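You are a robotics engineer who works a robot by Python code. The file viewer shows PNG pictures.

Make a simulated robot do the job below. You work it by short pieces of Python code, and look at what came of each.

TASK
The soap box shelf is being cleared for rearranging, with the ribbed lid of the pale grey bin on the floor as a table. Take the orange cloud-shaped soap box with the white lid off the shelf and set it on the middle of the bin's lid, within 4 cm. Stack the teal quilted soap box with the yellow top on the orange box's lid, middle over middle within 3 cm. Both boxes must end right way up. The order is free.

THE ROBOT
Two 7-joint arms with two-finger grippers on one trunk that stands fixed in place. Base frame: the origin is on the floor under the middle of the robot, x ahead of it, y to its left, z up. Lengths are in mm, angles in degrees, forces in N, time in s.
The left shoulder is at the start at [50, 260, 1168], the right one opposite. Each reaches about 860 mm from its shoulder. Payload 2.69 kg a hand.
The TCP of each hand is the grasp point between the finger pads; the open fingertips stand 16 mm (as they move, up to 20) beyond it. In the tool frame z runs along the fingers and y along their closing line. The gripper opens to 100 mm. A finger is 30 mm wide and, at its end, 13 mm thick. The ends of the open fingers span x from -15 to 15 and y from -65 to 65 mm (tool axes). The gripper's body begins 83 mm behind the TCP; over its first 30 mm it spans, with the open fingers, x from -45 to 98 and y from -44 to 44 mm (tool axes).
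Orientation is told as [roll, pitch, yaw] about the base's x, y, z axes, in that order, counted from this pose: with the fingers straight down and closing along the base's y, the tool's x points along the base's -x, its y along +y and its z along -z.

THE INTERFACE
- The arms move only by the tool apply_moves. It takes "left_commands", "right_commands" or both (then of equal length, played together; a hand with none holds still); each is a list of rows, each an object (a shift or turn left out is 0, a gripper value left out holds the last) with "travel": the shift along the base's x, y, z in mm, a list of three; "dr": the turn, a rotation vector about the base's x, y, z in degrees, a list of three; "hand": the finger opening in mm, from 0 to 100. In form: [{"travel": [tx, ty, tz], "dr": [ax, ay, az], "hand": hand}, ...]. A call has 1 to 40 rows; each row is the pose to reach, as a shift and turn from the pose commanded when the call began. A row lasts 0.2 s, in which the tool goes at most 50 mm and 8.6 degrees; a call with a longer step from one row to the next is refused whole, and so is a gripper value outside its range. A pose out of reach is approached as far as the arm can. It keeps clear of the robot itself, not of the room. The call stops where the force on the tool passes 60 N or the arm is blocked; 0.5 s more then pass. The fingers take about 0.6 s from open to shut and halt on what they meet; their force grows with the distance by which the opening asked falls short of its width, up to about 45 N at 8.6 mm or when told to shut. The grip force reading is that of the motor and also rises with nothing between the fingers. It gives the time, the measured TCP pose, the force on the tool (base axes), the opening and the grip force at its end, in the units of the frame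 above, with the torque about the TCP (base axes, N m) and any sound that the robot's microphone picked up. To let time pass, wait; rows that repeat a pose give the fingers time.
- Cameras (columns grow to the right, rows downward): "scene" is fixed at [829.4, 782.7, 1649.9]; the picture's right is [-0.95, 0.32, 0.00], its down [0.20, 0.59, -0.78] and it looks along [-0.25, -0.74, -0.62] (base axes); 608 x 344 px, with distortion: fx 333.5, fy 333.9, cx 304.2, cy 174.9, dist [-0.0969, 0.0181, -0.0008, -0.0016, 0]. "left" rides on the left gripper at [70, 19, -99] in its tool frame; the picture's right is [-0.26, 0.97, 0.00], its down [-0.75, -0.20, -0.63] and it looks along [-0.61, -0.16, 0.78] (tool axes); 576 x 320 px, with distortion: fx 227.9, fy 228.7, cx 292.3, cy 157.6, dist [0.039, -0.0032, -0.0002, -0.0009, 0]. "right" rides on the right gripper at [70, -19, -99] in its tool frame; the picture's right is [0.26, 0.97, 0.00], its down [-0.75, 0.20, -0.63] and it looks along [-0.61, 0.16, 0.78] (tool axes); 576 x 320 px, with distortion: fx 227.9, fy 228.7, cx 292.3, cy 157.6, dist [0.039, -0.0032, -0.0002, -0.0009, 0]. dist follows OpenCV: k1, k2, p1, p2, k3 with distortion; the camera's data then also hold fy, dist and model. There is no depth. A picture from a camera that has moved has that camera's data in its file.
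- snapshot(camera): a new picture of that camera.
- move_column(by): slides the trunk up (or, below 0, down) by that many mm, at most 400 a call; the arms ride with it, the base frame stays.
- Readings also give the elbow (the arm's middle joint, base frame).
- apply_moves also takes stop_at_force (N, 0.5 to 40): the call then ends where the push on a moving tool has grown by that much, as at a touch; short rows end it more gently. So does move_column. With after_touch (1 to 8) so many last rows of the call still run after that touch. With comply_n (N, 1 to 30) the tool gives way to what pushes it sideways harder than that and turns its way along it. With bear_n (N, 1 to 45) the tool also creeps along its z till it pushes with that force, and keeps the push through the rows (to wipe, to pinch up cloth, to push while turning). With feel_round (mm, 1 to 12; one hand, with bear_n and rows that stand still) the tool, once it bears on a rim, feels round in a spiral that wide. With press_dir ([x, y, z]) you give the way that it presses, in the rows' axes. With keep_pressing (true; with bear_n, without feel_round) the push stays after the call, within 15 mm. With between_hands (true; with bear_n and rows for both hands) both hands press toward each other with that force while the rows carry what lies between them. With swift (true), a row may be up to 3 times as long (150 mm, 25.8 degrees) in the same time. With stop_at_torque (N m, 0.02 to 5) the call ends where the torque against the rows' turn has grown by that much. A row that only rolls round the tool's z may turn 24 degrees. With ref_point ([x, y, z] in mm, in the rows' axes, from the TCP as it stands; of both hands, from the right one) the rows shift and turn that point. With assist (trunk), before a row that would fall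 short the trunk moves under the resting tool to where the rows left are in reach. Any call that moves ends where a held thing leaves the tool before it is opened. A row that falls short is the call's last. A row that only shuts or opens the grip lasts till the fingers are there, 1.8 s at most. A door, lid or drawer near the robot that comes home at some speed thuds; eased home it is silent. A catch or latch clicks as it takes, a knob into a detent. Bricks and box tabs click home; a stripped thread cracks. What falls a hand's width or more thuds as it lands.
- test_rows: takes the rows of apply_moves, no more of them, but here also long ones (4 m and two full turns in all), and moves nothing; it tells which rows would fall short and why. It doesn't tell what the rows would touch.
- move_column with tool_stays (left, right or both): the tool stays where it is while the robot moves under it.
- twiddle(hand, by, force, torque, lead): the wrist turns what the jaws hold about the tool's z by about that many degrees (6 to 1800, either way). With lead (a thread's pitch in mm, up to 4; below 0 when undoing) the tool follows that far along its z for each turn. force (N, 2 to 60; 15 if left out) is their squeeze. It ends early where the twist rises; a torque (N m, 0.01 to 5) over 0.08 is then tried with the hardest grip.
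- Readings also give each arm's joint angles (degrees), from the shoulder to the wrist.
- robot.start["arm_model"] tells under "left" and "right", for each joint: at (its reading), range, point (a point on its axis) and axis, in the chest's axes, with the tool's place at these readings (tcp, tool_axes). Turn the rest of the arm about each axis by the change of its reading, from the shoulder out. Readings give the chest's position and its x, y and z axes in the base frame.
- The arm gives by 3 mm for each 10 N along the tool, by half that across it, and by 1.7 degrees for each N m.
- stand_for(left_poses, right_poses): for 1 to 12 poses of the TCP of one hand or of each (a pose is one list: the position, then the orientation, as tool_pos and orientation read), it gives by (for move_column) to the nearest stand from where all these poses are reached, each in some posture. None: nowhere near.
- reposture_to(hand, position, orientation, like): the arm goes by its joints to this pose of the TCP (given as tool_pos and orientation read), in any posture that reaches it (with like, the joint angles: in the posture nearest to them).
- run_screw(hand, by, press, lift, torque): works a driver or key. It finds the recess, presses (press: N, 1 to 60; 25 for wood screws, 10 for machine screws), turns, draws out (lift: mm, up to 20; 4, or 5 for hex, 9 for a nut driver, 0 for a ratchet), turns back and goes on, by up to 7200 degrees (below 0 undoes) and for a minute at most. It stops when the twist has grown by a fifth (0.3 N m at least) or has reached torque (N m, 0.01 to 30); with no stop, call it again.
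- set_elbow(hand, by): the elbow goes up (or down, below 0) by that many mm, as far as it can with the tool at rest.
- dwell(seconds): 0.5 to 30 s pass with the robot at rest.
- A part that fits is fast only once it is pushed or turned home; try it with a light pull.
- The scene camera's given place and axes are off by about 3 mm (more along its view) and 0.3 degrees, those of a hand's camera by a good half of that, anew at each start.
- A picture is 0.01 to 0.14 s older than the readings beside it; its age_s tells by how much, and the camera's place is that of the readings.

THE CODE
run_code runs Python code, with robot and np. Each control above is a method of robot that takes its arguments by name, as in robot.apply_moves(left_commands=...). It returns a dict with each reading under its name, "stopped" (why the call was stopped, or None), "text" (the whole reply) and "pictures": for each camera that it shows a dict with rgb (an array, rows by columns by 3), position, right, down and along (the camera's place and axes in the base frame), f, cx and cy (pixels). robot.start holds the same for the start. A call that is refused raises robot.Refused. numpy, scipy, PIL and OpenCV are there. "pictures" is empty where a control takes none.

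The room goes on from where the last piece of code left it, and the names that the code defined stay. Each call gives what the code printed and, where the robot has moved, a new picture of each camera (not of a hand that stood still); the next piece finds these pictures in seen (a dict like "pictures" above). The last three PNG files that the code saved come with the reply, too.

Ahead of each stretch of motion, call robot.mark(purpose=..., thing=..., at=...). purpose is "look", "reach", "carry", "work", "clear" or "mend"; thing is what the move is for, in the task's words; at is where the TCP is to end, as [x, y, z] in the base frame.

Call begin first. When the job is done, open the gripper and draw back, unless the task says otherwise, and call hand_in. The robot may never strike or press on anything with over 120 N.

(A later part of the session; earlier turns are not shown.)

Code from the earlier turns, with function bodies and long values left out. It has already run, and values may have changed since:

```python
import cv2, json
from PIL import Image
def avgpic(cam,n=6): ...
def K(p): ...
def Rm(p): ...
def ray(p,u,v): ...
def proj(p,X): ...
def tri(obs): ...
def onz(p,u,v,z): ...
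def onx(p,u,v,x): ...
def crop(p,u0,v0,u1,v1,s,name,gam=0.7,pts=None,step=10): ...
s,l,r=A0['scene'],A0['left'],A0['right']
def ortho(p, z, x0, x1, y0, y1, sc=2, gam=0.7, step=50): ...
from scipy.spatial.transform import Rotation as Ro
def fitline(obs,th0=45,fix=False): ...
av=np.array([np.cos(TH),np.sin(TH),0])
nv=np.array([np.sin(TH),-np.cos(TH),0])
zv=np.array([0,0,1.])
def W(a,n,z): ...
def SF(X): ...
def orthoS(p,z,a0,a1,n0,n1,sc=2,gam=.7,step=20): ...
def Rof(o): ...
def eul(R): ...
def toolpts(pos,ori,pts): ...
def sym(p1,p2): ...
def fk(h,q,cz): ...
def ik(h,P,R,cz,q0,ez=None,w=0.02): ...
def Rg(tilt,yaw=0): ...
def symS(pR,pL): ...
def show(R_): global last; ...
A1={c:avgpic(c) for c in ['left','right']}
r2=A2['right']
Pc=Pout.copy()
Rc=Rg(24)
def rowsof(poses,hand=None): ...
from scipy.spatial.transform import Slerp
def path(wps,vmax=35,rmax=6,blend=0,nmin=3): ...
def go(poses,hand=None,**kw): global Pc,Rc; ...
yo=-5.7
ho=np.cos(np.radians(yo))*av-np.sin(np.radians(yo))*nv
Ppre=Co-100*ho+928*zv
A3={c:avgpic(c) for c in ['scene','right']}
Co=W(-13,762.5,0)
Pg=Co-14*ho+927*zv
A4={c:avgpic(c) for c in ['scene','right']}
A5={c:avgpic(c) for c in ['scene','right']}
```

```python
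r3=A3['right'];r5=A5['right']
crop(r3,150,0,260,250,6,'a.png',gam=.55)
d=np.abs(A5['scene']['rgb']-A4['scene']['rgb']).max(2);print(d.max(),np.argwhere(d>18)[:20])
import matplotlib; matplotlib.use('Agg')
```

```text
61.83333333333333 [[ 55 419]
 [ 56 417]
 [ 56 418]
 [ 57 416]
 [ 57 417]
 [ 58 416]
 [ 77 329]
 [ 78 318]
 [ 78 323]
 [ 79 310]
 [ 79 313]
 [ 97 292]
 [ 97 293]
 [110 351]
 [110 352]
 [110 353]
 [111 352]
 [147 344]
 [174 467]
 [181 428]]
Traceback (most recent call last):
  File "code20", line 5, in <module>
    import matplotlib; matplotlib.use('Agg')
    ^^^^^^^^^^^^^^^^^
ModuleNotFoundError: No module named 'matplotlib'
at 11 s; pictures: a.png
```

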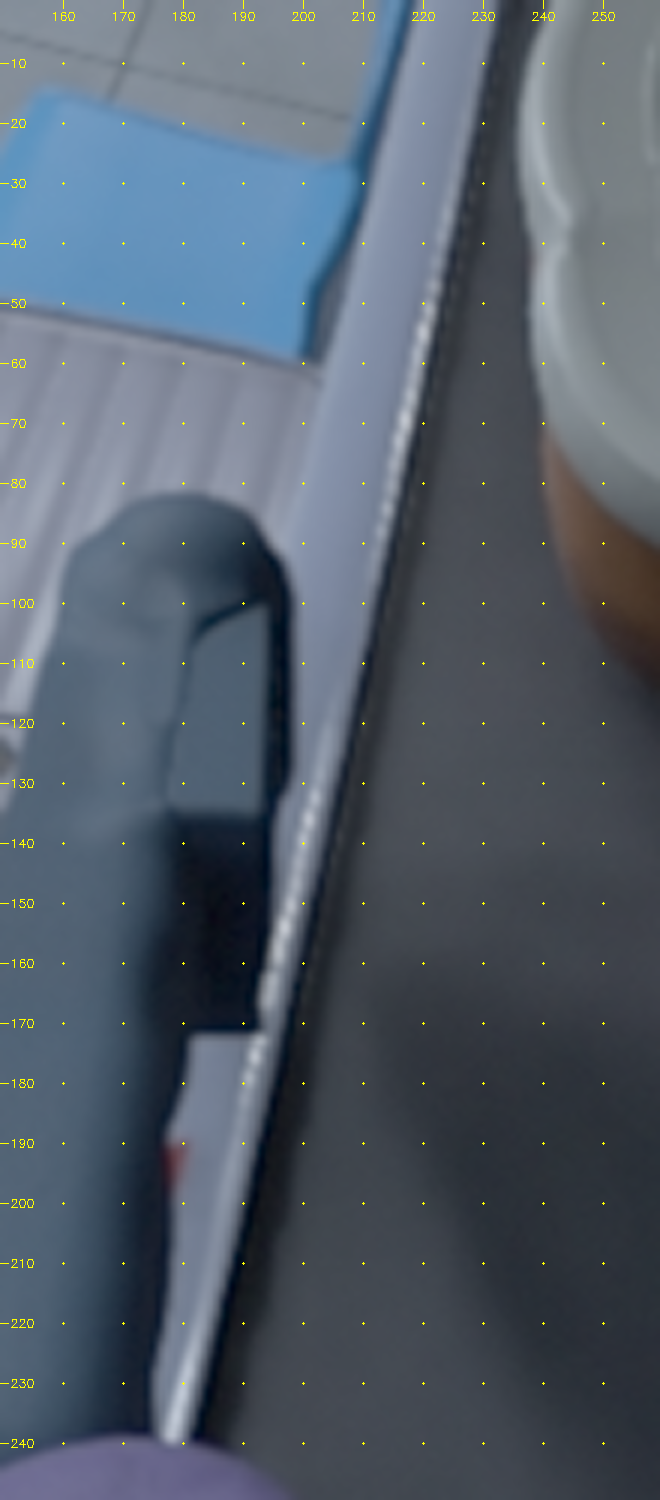

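```python
def section(obs,n0,n1,z0,z1,sc,name):
    im=np.full((int((z1-z0)*sc),int((n1-n0)*sc),3),255,np.uint8)
    for n in range(n0,n1,5):
        cv2.line(im,(int((n-n0)*sc),0),(int((n-n0)*sc),5000),(225,225,225),1)
        if n%10==0: cv2.putText(im,str(n),(int((n-n0)*sc)-12,12),0,.4,(0,0,0),1)
    for z in range(z0,z1,5):
        cv2.line(im,(0,int((z1-z)*sc)),(5000,int((z1-z)*sc)),(225,225,225),1)
        if z%10==0: cv2.putText(im,str(z),(0,int((z1-z)*sc)+4),0,.4,(0,0,0),1)
    for p,u,v,c in obs:
        o,d=ray(p,u,v);pts=[]
        for t in(0,3000):
            X=o+t*d;pts.append((int((X@nv-n0)*sc),int((z1-X[2])*sc)))
        cv2.line(im,pts[0],pts[1],c,1,cv2.LINE_AA)
    Image.fromarray(im).save(name)
Rd,G,B,Mg,Kk,Cy=(255,0,0),(0,160,0),(0,0,255),(255,0,255),(0,0,0),(0,200,200)
r1=A1['right'];l1=A1['left']
section([(r2,390,0,Rd),(r2,401.5,90,Rd),(r2,415,178,Rd),(l,60,156.5,G),(l,120,175,G),(l,160,188.5,G),(r,140,46.5,B),(r,200,111,B),(r,280,197,B),(r1,103,170,Cy),(r1,180,220.5,Cy),(r1,270,281.5,Cy),(r3,232,0,Mg),(r3,190,200,Mg),(s,280,122.5,Kk)],670,750,860,930,10,'b.png')
crop(l1,0,150,400,320,4,'c.png',step=20)
```

```text
at 11 s; pictures: b.png, c.png
```

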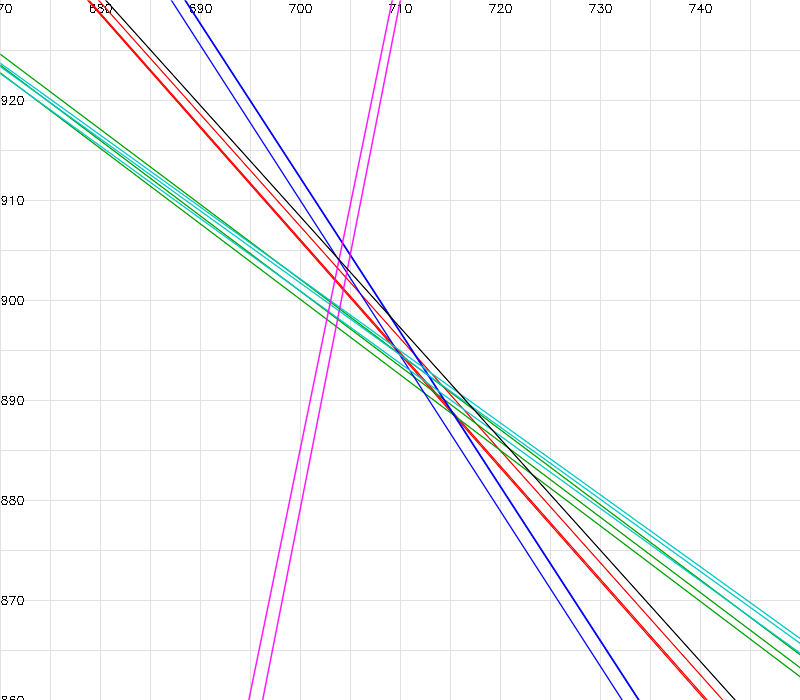

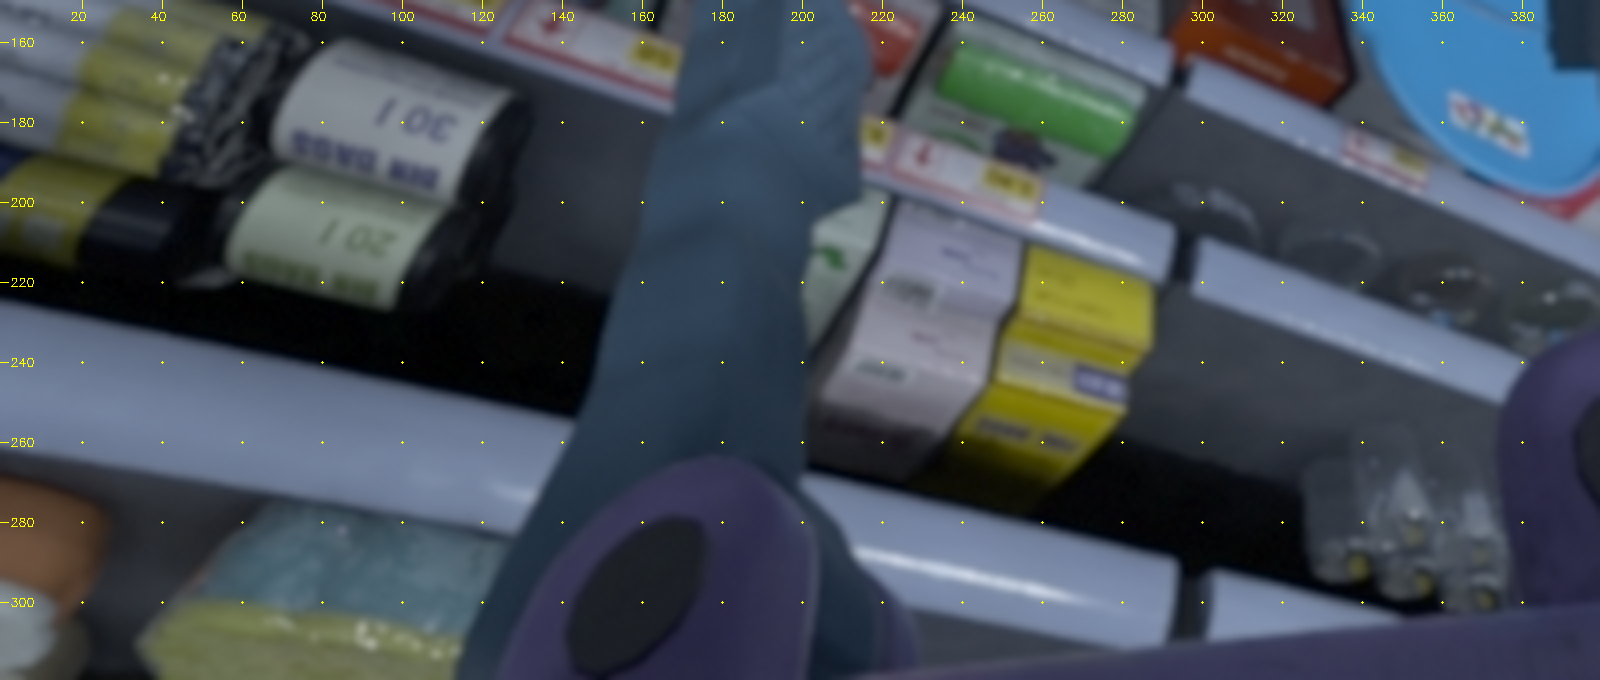

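```python
Pl=Pc+16*zv-3*ho
robot.mark(purpose='carry',thing='orange cloud-shaped soap box',at=list(Pl))
R_=go(path([(Pl,Rc)],vmax=12))
A6={c:avgpic(c) for c in ['scene','right','left']}
crop(A6['right'],0,0,576,320,3,'a.png',step=20)
crop(A6['scene'],220,60,340,160,10,'b.png')
crop(A6['left'],0,220,150,320,8,'c.png')
```

```text
stopped None clock 12.0
tcp [517.5, -559.6, 943.0] SF [-29.8 761.6 943. ] ori [-0.3, 67.8, -140.9] toolz [ 92.1   9.  -37.8] tooly [-9.8 99.5 -0.2]
F [0.2, -0.1, -0.1] F_SF [ 0.1  0.2 -0.1] T [0.03, 0.01, 0.02] w 98.3 gf 38.6
q [5.5, 100.5, -10.4, 78.0, -14.3, 55.2, -76.7] elbow [-367.8  460.  1028. ] chest [-0.3, 0.1, 972.2]
["right joints allow a turn about the tool's z of: [290.0, -100.0]"]
at 12 s; pictures: scene, right, a.png, b.png, c.png
```

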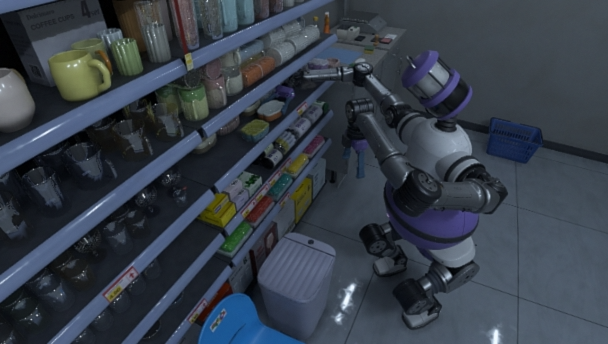

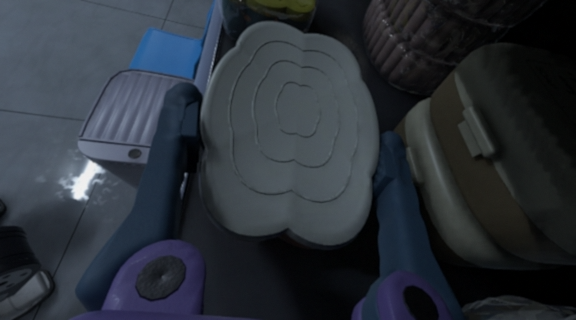

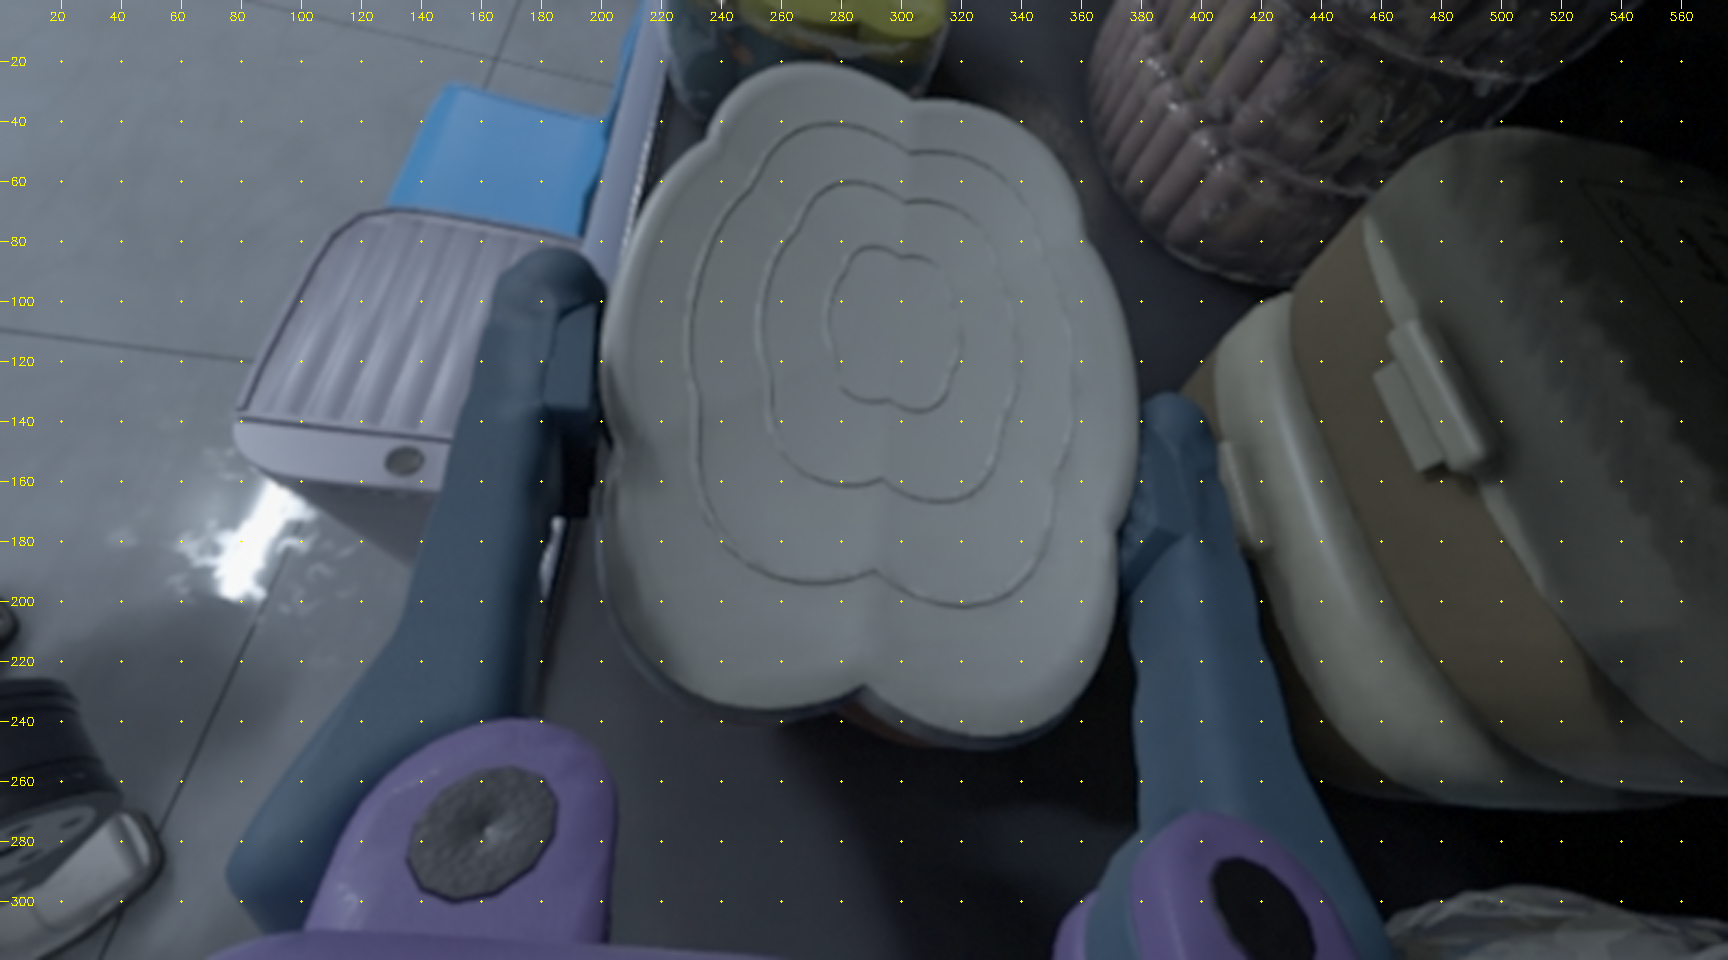

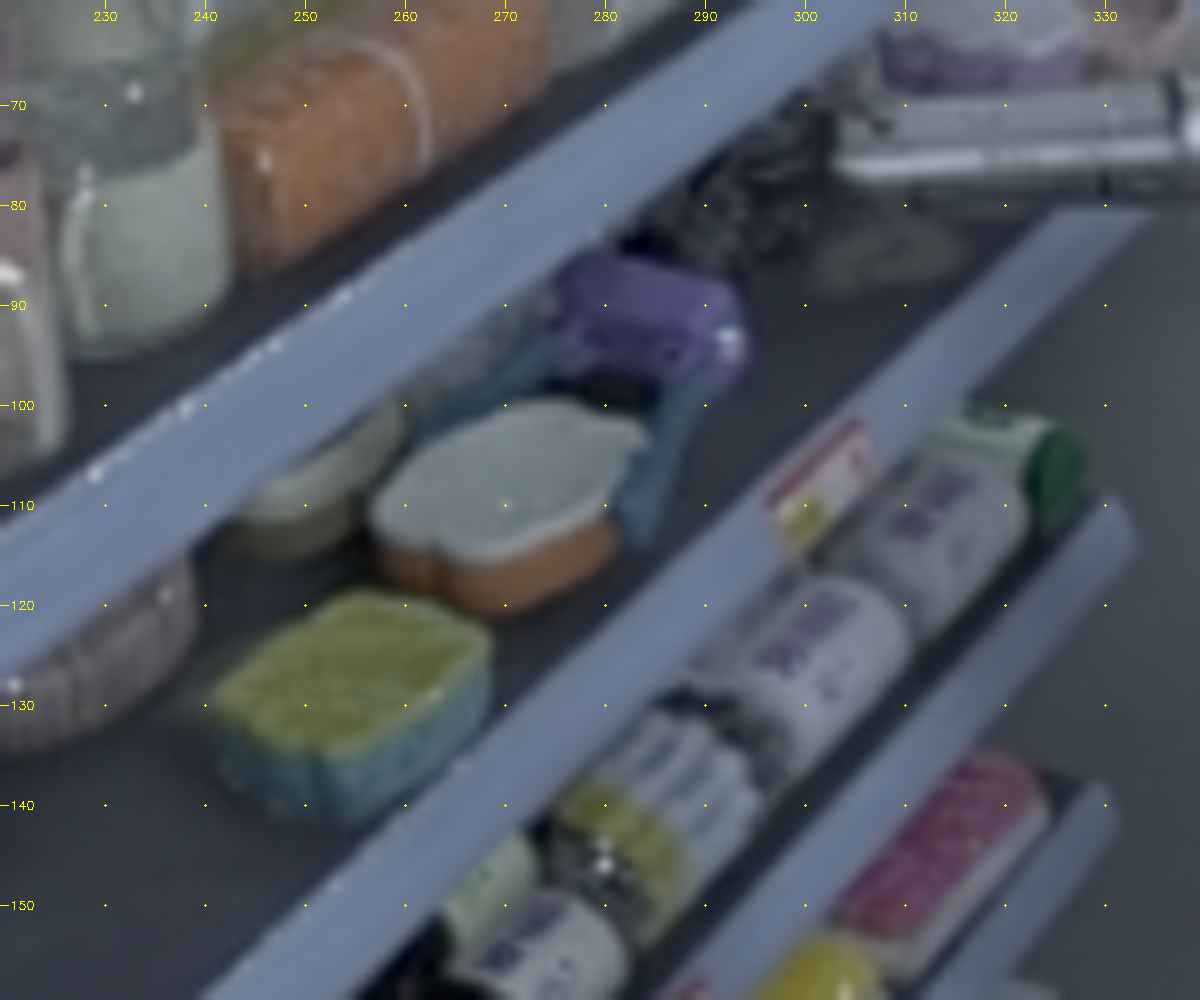

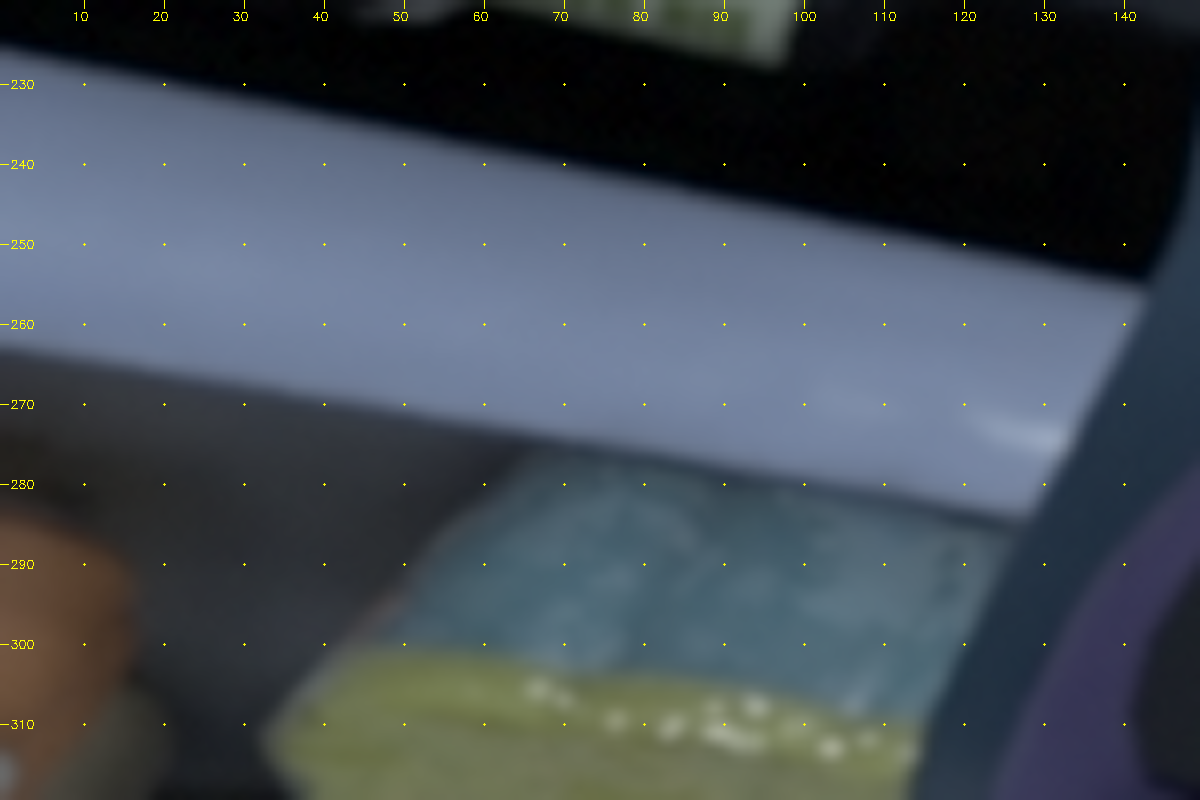

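```python
l6=A6['left']
print(SF(tri([(r2,220,124),(r3,146,126.5),(r,342.7,70.6),(l,254.5,45.3),(s,310.3,241.4),(r5,131.5,151)])[0]))
Image.fromarray(np.vstack([np.hstack([orthoS(p,422,160,560,280,640,2) for p in ps]) for ps in((l6,r),(r2,s))])).save('a.png')
```

```text
[204.3 456.6 424.7]
at 12 s; pictures: a.png
```

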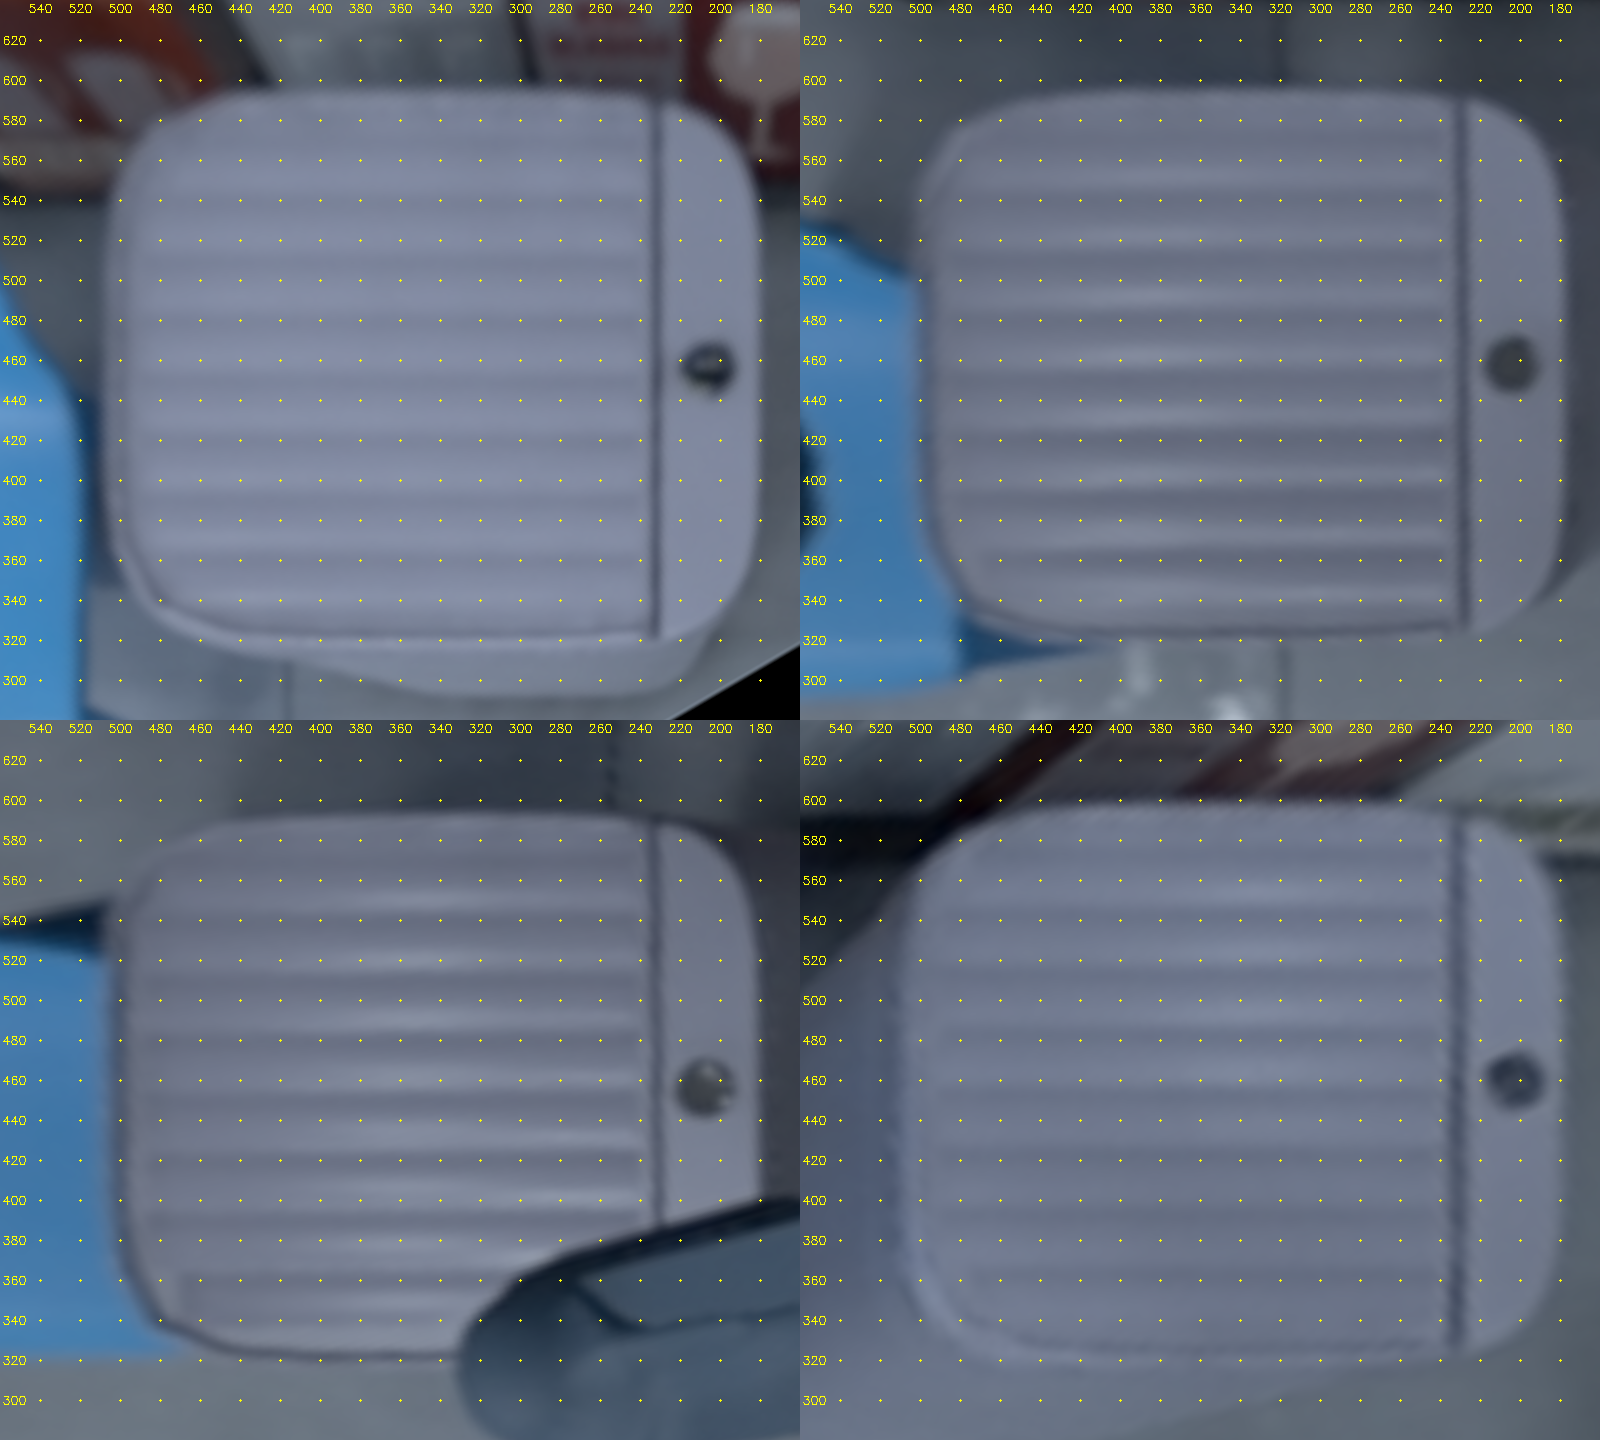

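```python
Pab=W(335,458,485)
ps=path([(W(-30,590,943),Rg(22,yo)),(W(315,462,570),Rg(22,-1.5)),(Pab,Rg(22,-1.5))],vmax=34,blend=[30,45])
print(len(ps),[list(SF(p)) for p,_ in ps][:10])
t=robot.test_rows(right_commands=rowsof(ps+[(W(335,458,450),Rg(22,-1.5))]))['text'];print(t)
if 'every row is in reach' in t:
    robot.mark(purpose='carry',thing='orange cloud-shaped soap box',at=list(W(335,458,457)))
    R_=go(ps)
    A7={c:avgpic(c) for c in ['scene','right','left']}
    crop(A7['right'],0,0,576,320,3,'a.png',step=20)
    crop(A7['scene'],240,130,440,330,6,'b.png',step=20)
    crop(A7['left'],150,0,400,170,6,'c.png',step=20)
```

```text
26 [[np.float64(-29.9), np.float64(749.9), np.float64(943.0)], [np.float64(-29.9), np.float64(728.2), np.float64(943.0)], [np.float64(-29.9), np.float64(695.6), np.float64(943.0)], [np.float64(-30.0), np.float64(663.0), np.float64(943.0)], [np.float64(-30.0), np.float64(630.4), np.float64(943.0)], [np.float64(-27.3), np.float64(600.9), np.float64(940.1)], [np.float64(-13.6), np.float64(584.1), np.float64(925.2)], [np.float64(7.7), np.float64(576.0), np.float64(902.2)], [np.float64(29.2), np.float64(568.0), np.float64(879.0)], [np.float64(50.7), np.float64(560.1), np.float64(855.8)]]
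every row is in reach
stopped None clock 19.3
tcp [561.7, -86.2, 484.6] SF [336.2 458.1 484.6] ori [0.1, 68.1, -136.7] toolz [ 92.7   2.9 -37.3] tooly [ -3.1 100.    0.1]
F [-0.2, 0.8, -0.1] F_SF [ 0.4 -0.7 -0.1] T [0.0, 0.01, 0.01] w 98.3 gf 37.8
q [32.5, 28.5, -72.5, 69.6, -122.9, -6.1, -10.8] elbow [-129.8  437.6  721.4] chest [-0.2, 0.1, 972.2]
["right joints allow a turn about the tool's z of: [200.0, -190.0]"]
at 19 s; pictures: scene, right, a.png, b.png, c.png
```

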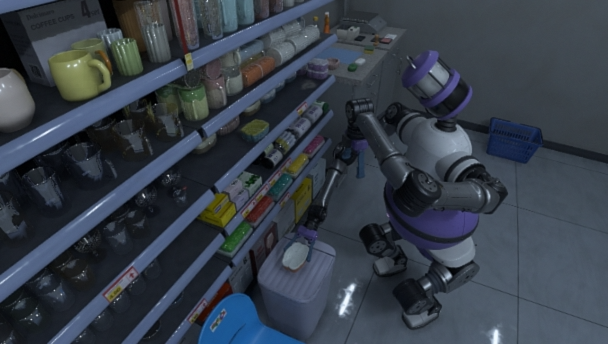

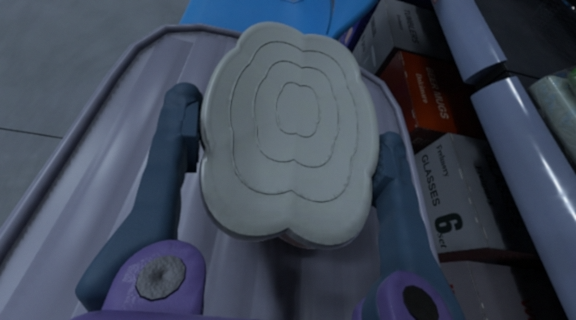

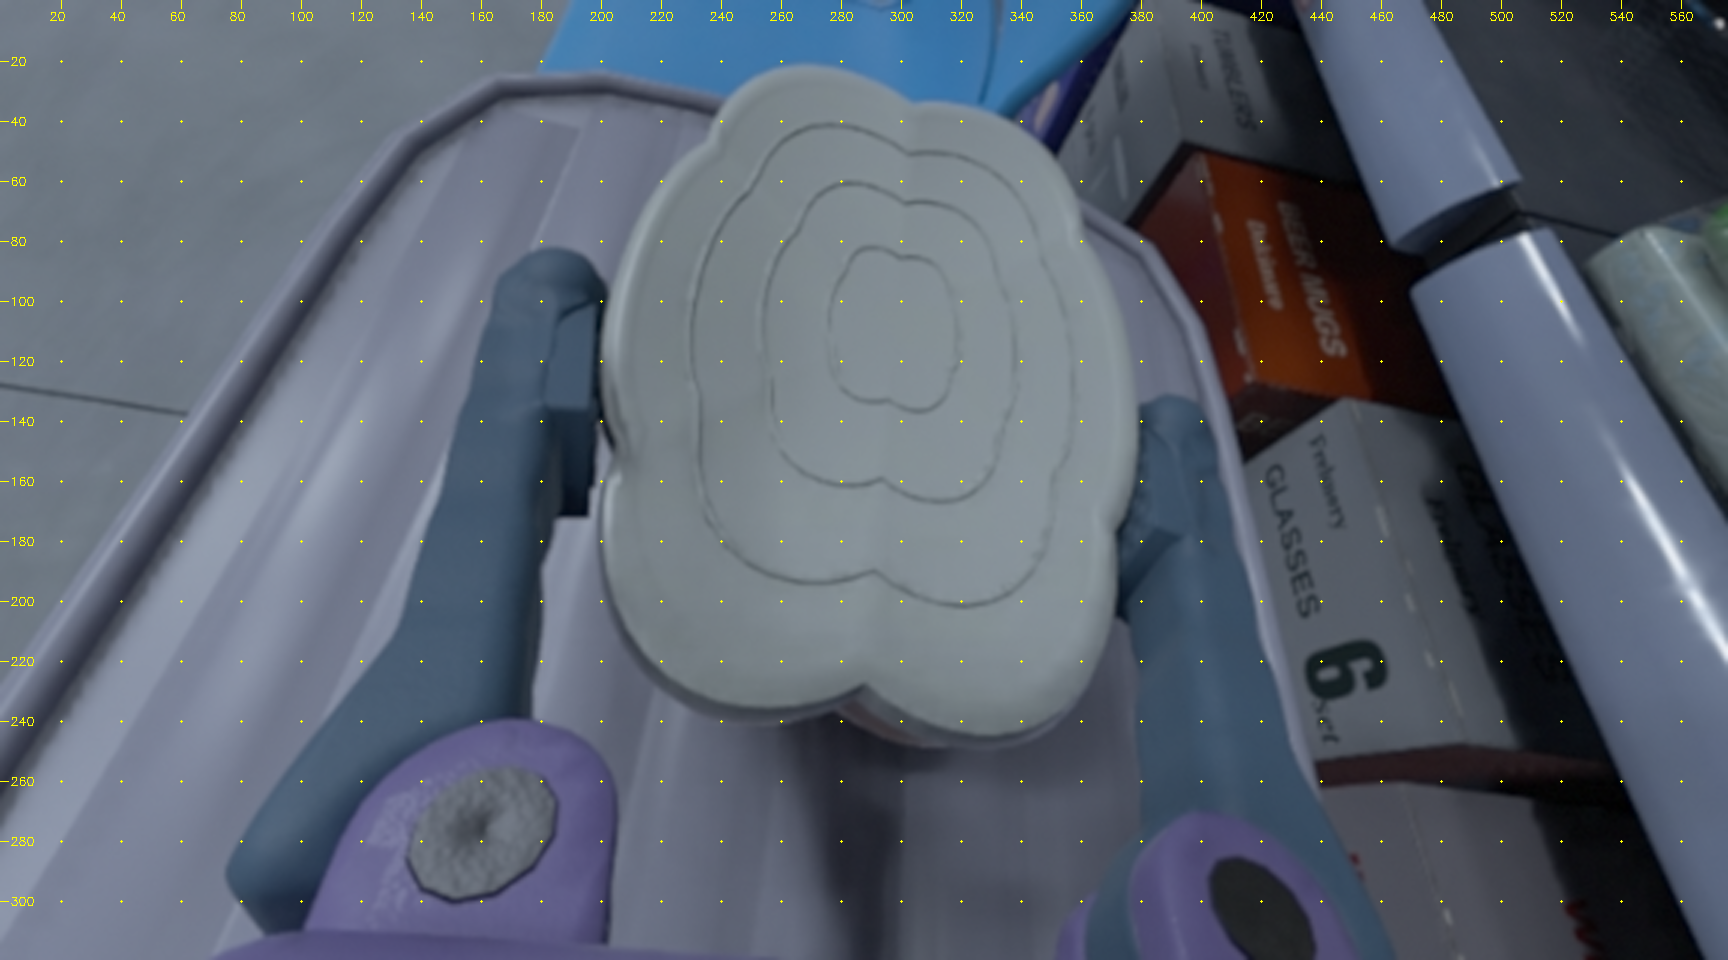

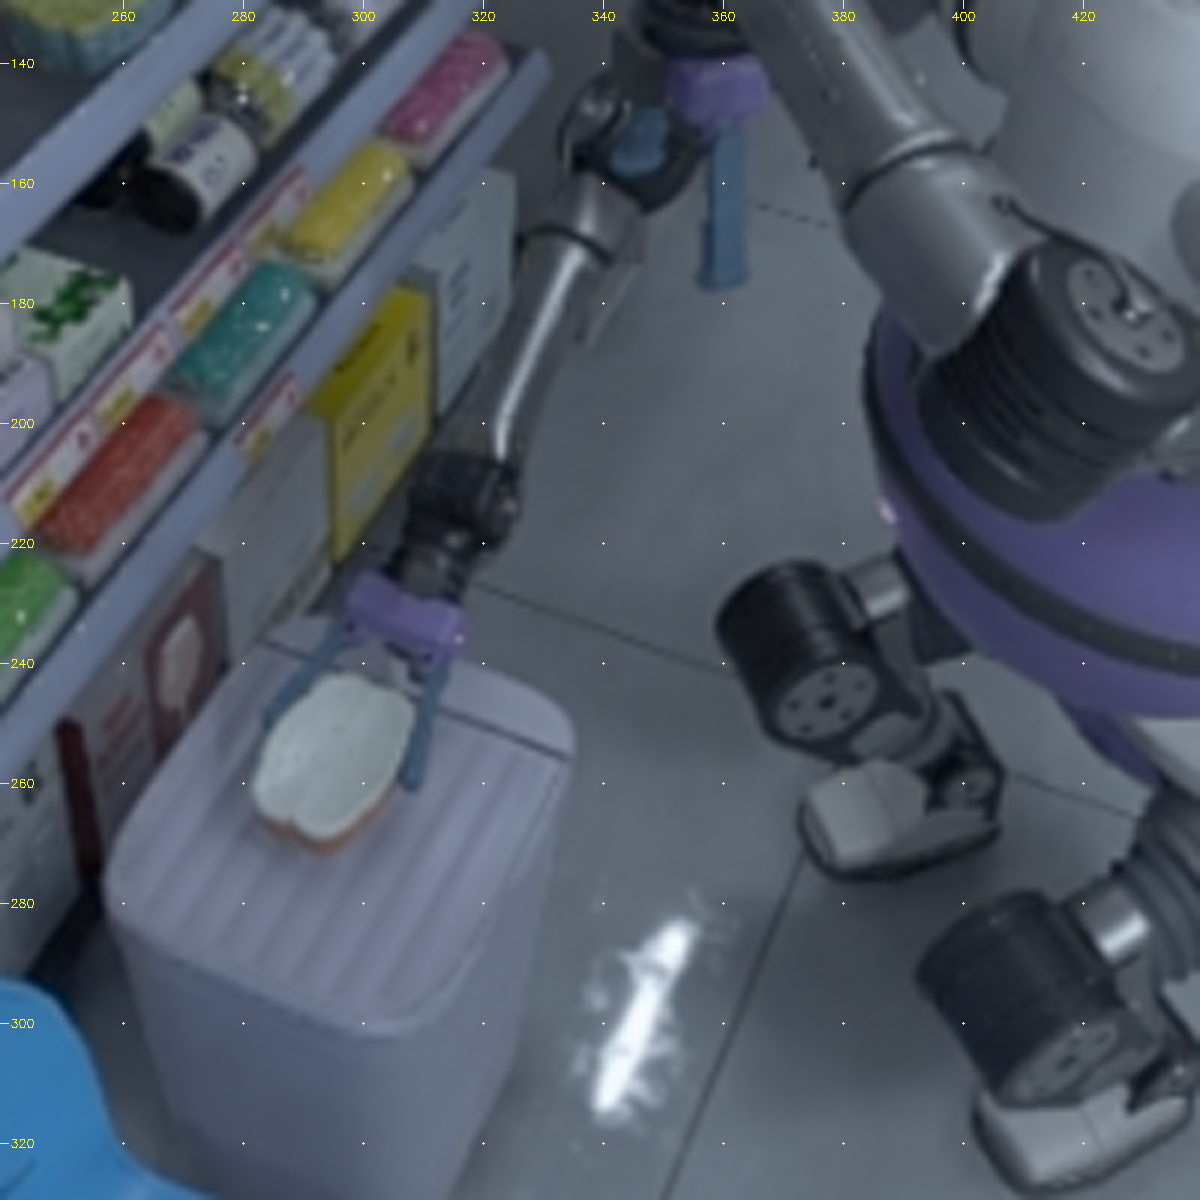

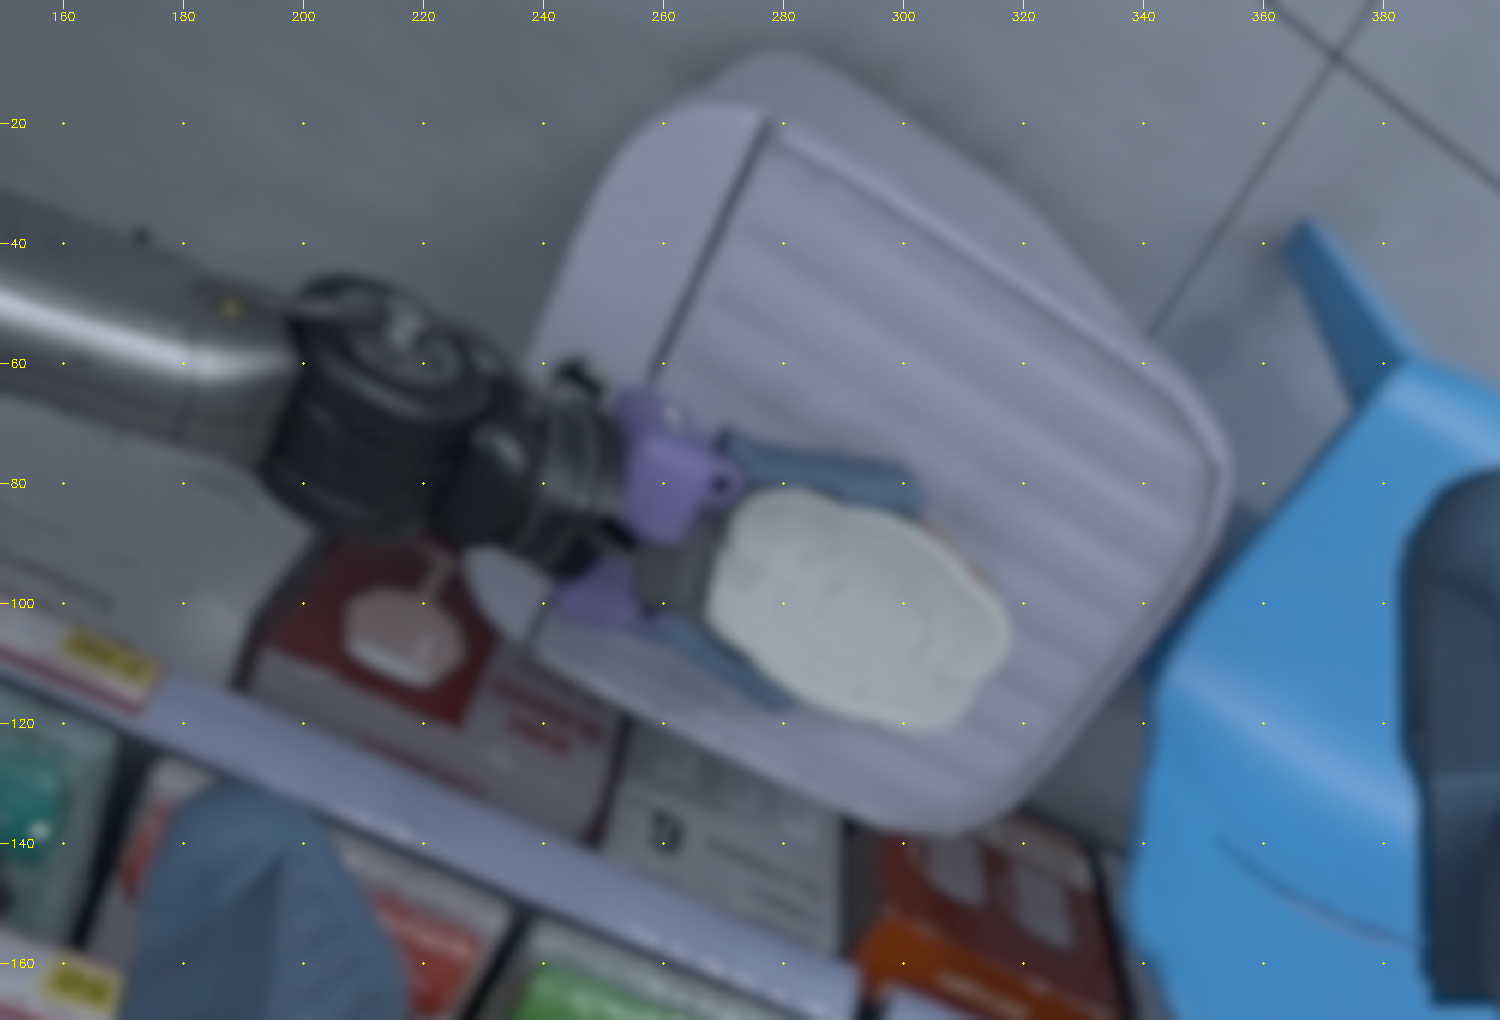

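```python
dz=[4,9,14,18]+list(np.arange(20,42,2.0))
R_=go([(Pc-d*zv,Rc) for d in dz],stop_at_force=3)
A8={c:avgpic(c) for c in ['scene','right','left']}
crop(A8['right'],0,0,576,320,3,'a.png',step=20)
crop(A8['scene'],250,200,350,320,9,'b.png',step=20)
```

```text
stopped stopped in row 14 (right hand): the force on the tool changed by as much as was asked; the commanded pose now lies on the row's line, as far along as the tool got clock 22.7
tcp [562.1, -86.7, 452.5] SF [336.2 458.8 452.5] ori [0.0, 68.0, -136.7] toolz [ 92.7   2.8 -37.5] tooly [ -3. 100.   0.]
F [-0.6, 0.1, -0.6] F_SF [-0.4 -0.5 -0.6] T [-0.01, 0.02, 0.01] w 98.3 gf 37.8
q [35.9, 25.3, -81.7, 60.7, -123.7, -13.8, -4.7] elbow [-107.1  434.2  727.7] chest [-0.3, 0.1, 972.2]
["right joints allow a turn about the tool's z of: [180.0, -190.0]", "stopped in row 14 (right hand): the force on the tool changed by as much as was asked; the commanded pose now lies on the row's line, as far along as the tool got"]
at 23 s; pictures: scene, right, a.png, b.png
```

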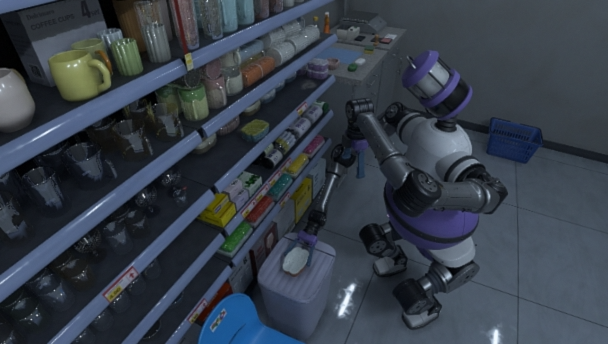

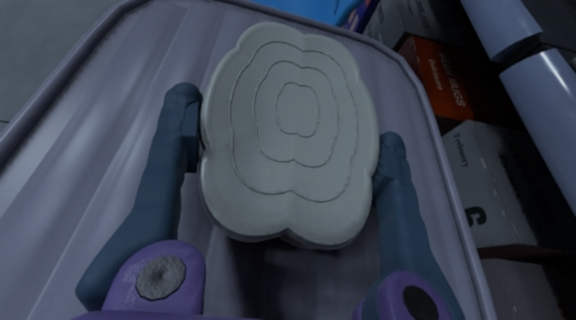

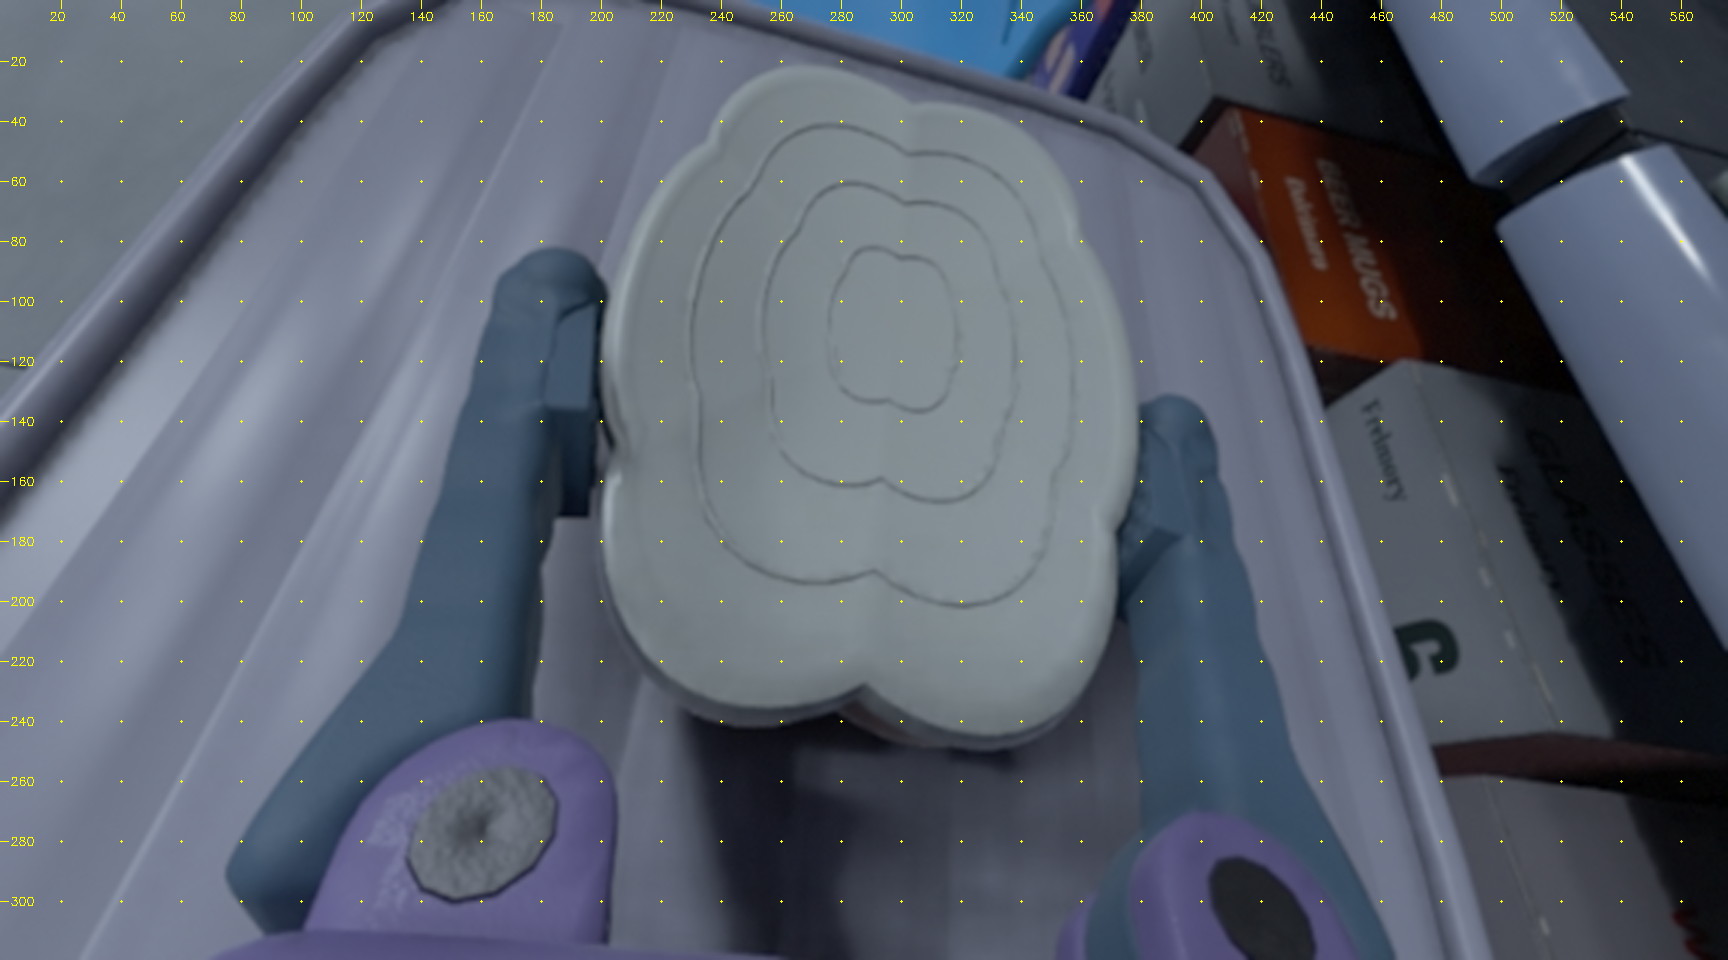

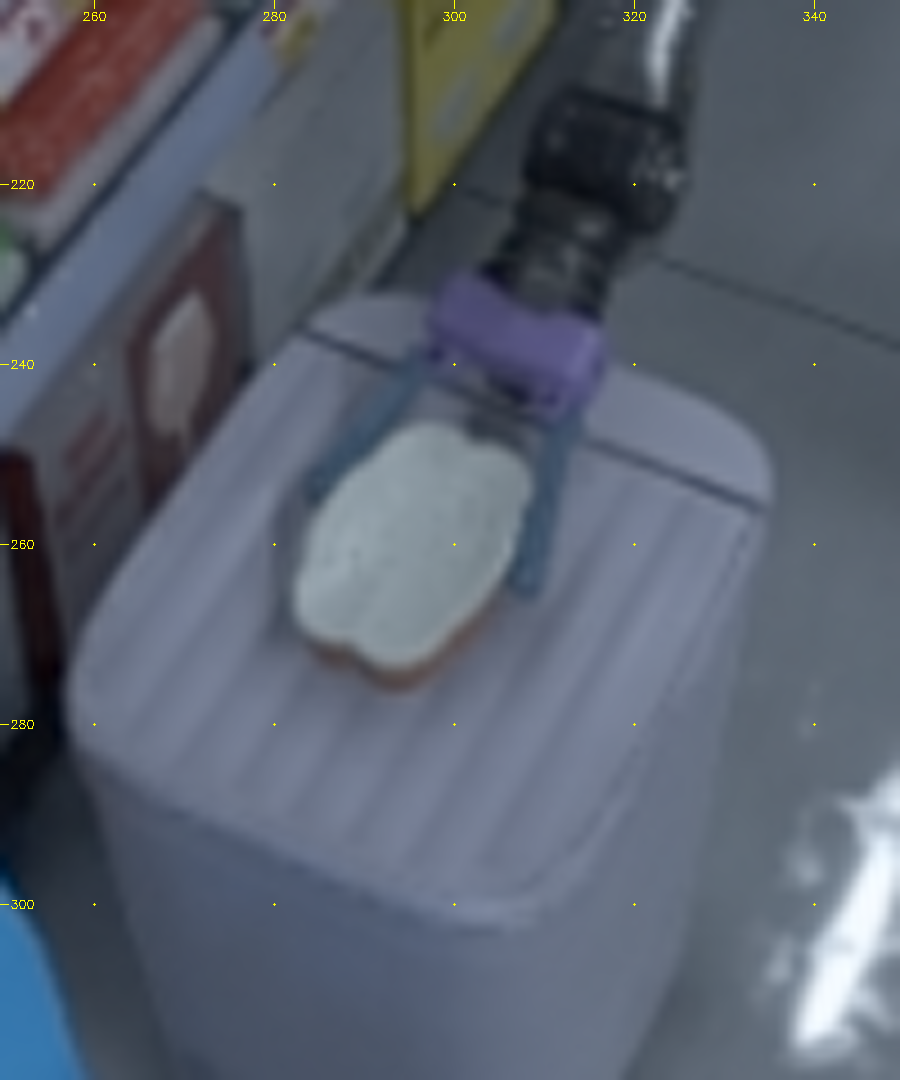

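```python
Rc=Rg(22,-1.5);Pc=W(335,458,452.5)
Pb=Pc-70*Rc[:,2]
robot.mark(purpose='clear',thing='orange cloud-shaped soap box',at=list(Pb))
ps=[(Pc-1*zv,Rc)]*3+path([(Pb,Rc)],vmax=20)
R_=go(ps,hand=100)
A9={c:avgpic(c) for c in ['scene','right','left']}
Image.fromarray(np.vstack([np.hstack([orthoS(A9[c],z,160,560,280,640,1.5) for c in A9]) for z in(462,421)])).save('a.png')
crop(A9['right'],0,0,576,320,3,'b.png',step=20)
```

```text
stopped None clock 24.8
tcp [513.0, -131.1, 477.0] SF [270.  455.4 477. ] ori [0.0, 68.0, -136.7] toolz [ 92.7   2.8 -37.5] tooly [ -3. 100.   0.]
F [0.7, -0.7, 0.4] F_SF [0.  1.  0.4] T [0.0, 0.0, 0.0] w 100.0 gf 0.2
q [26.4, 37.1, -71.3, 78.3, -121.0, -8.7, -14.4] elbow [-188.2  439.9  728.8] chest [-0.3, 0.1, 972.2]
["right joints allow a turn about the tool's z of: [200.0, -190.0]", 'heard: snap']
at 25 s; pictures: scene, right, a.png, b.png
```

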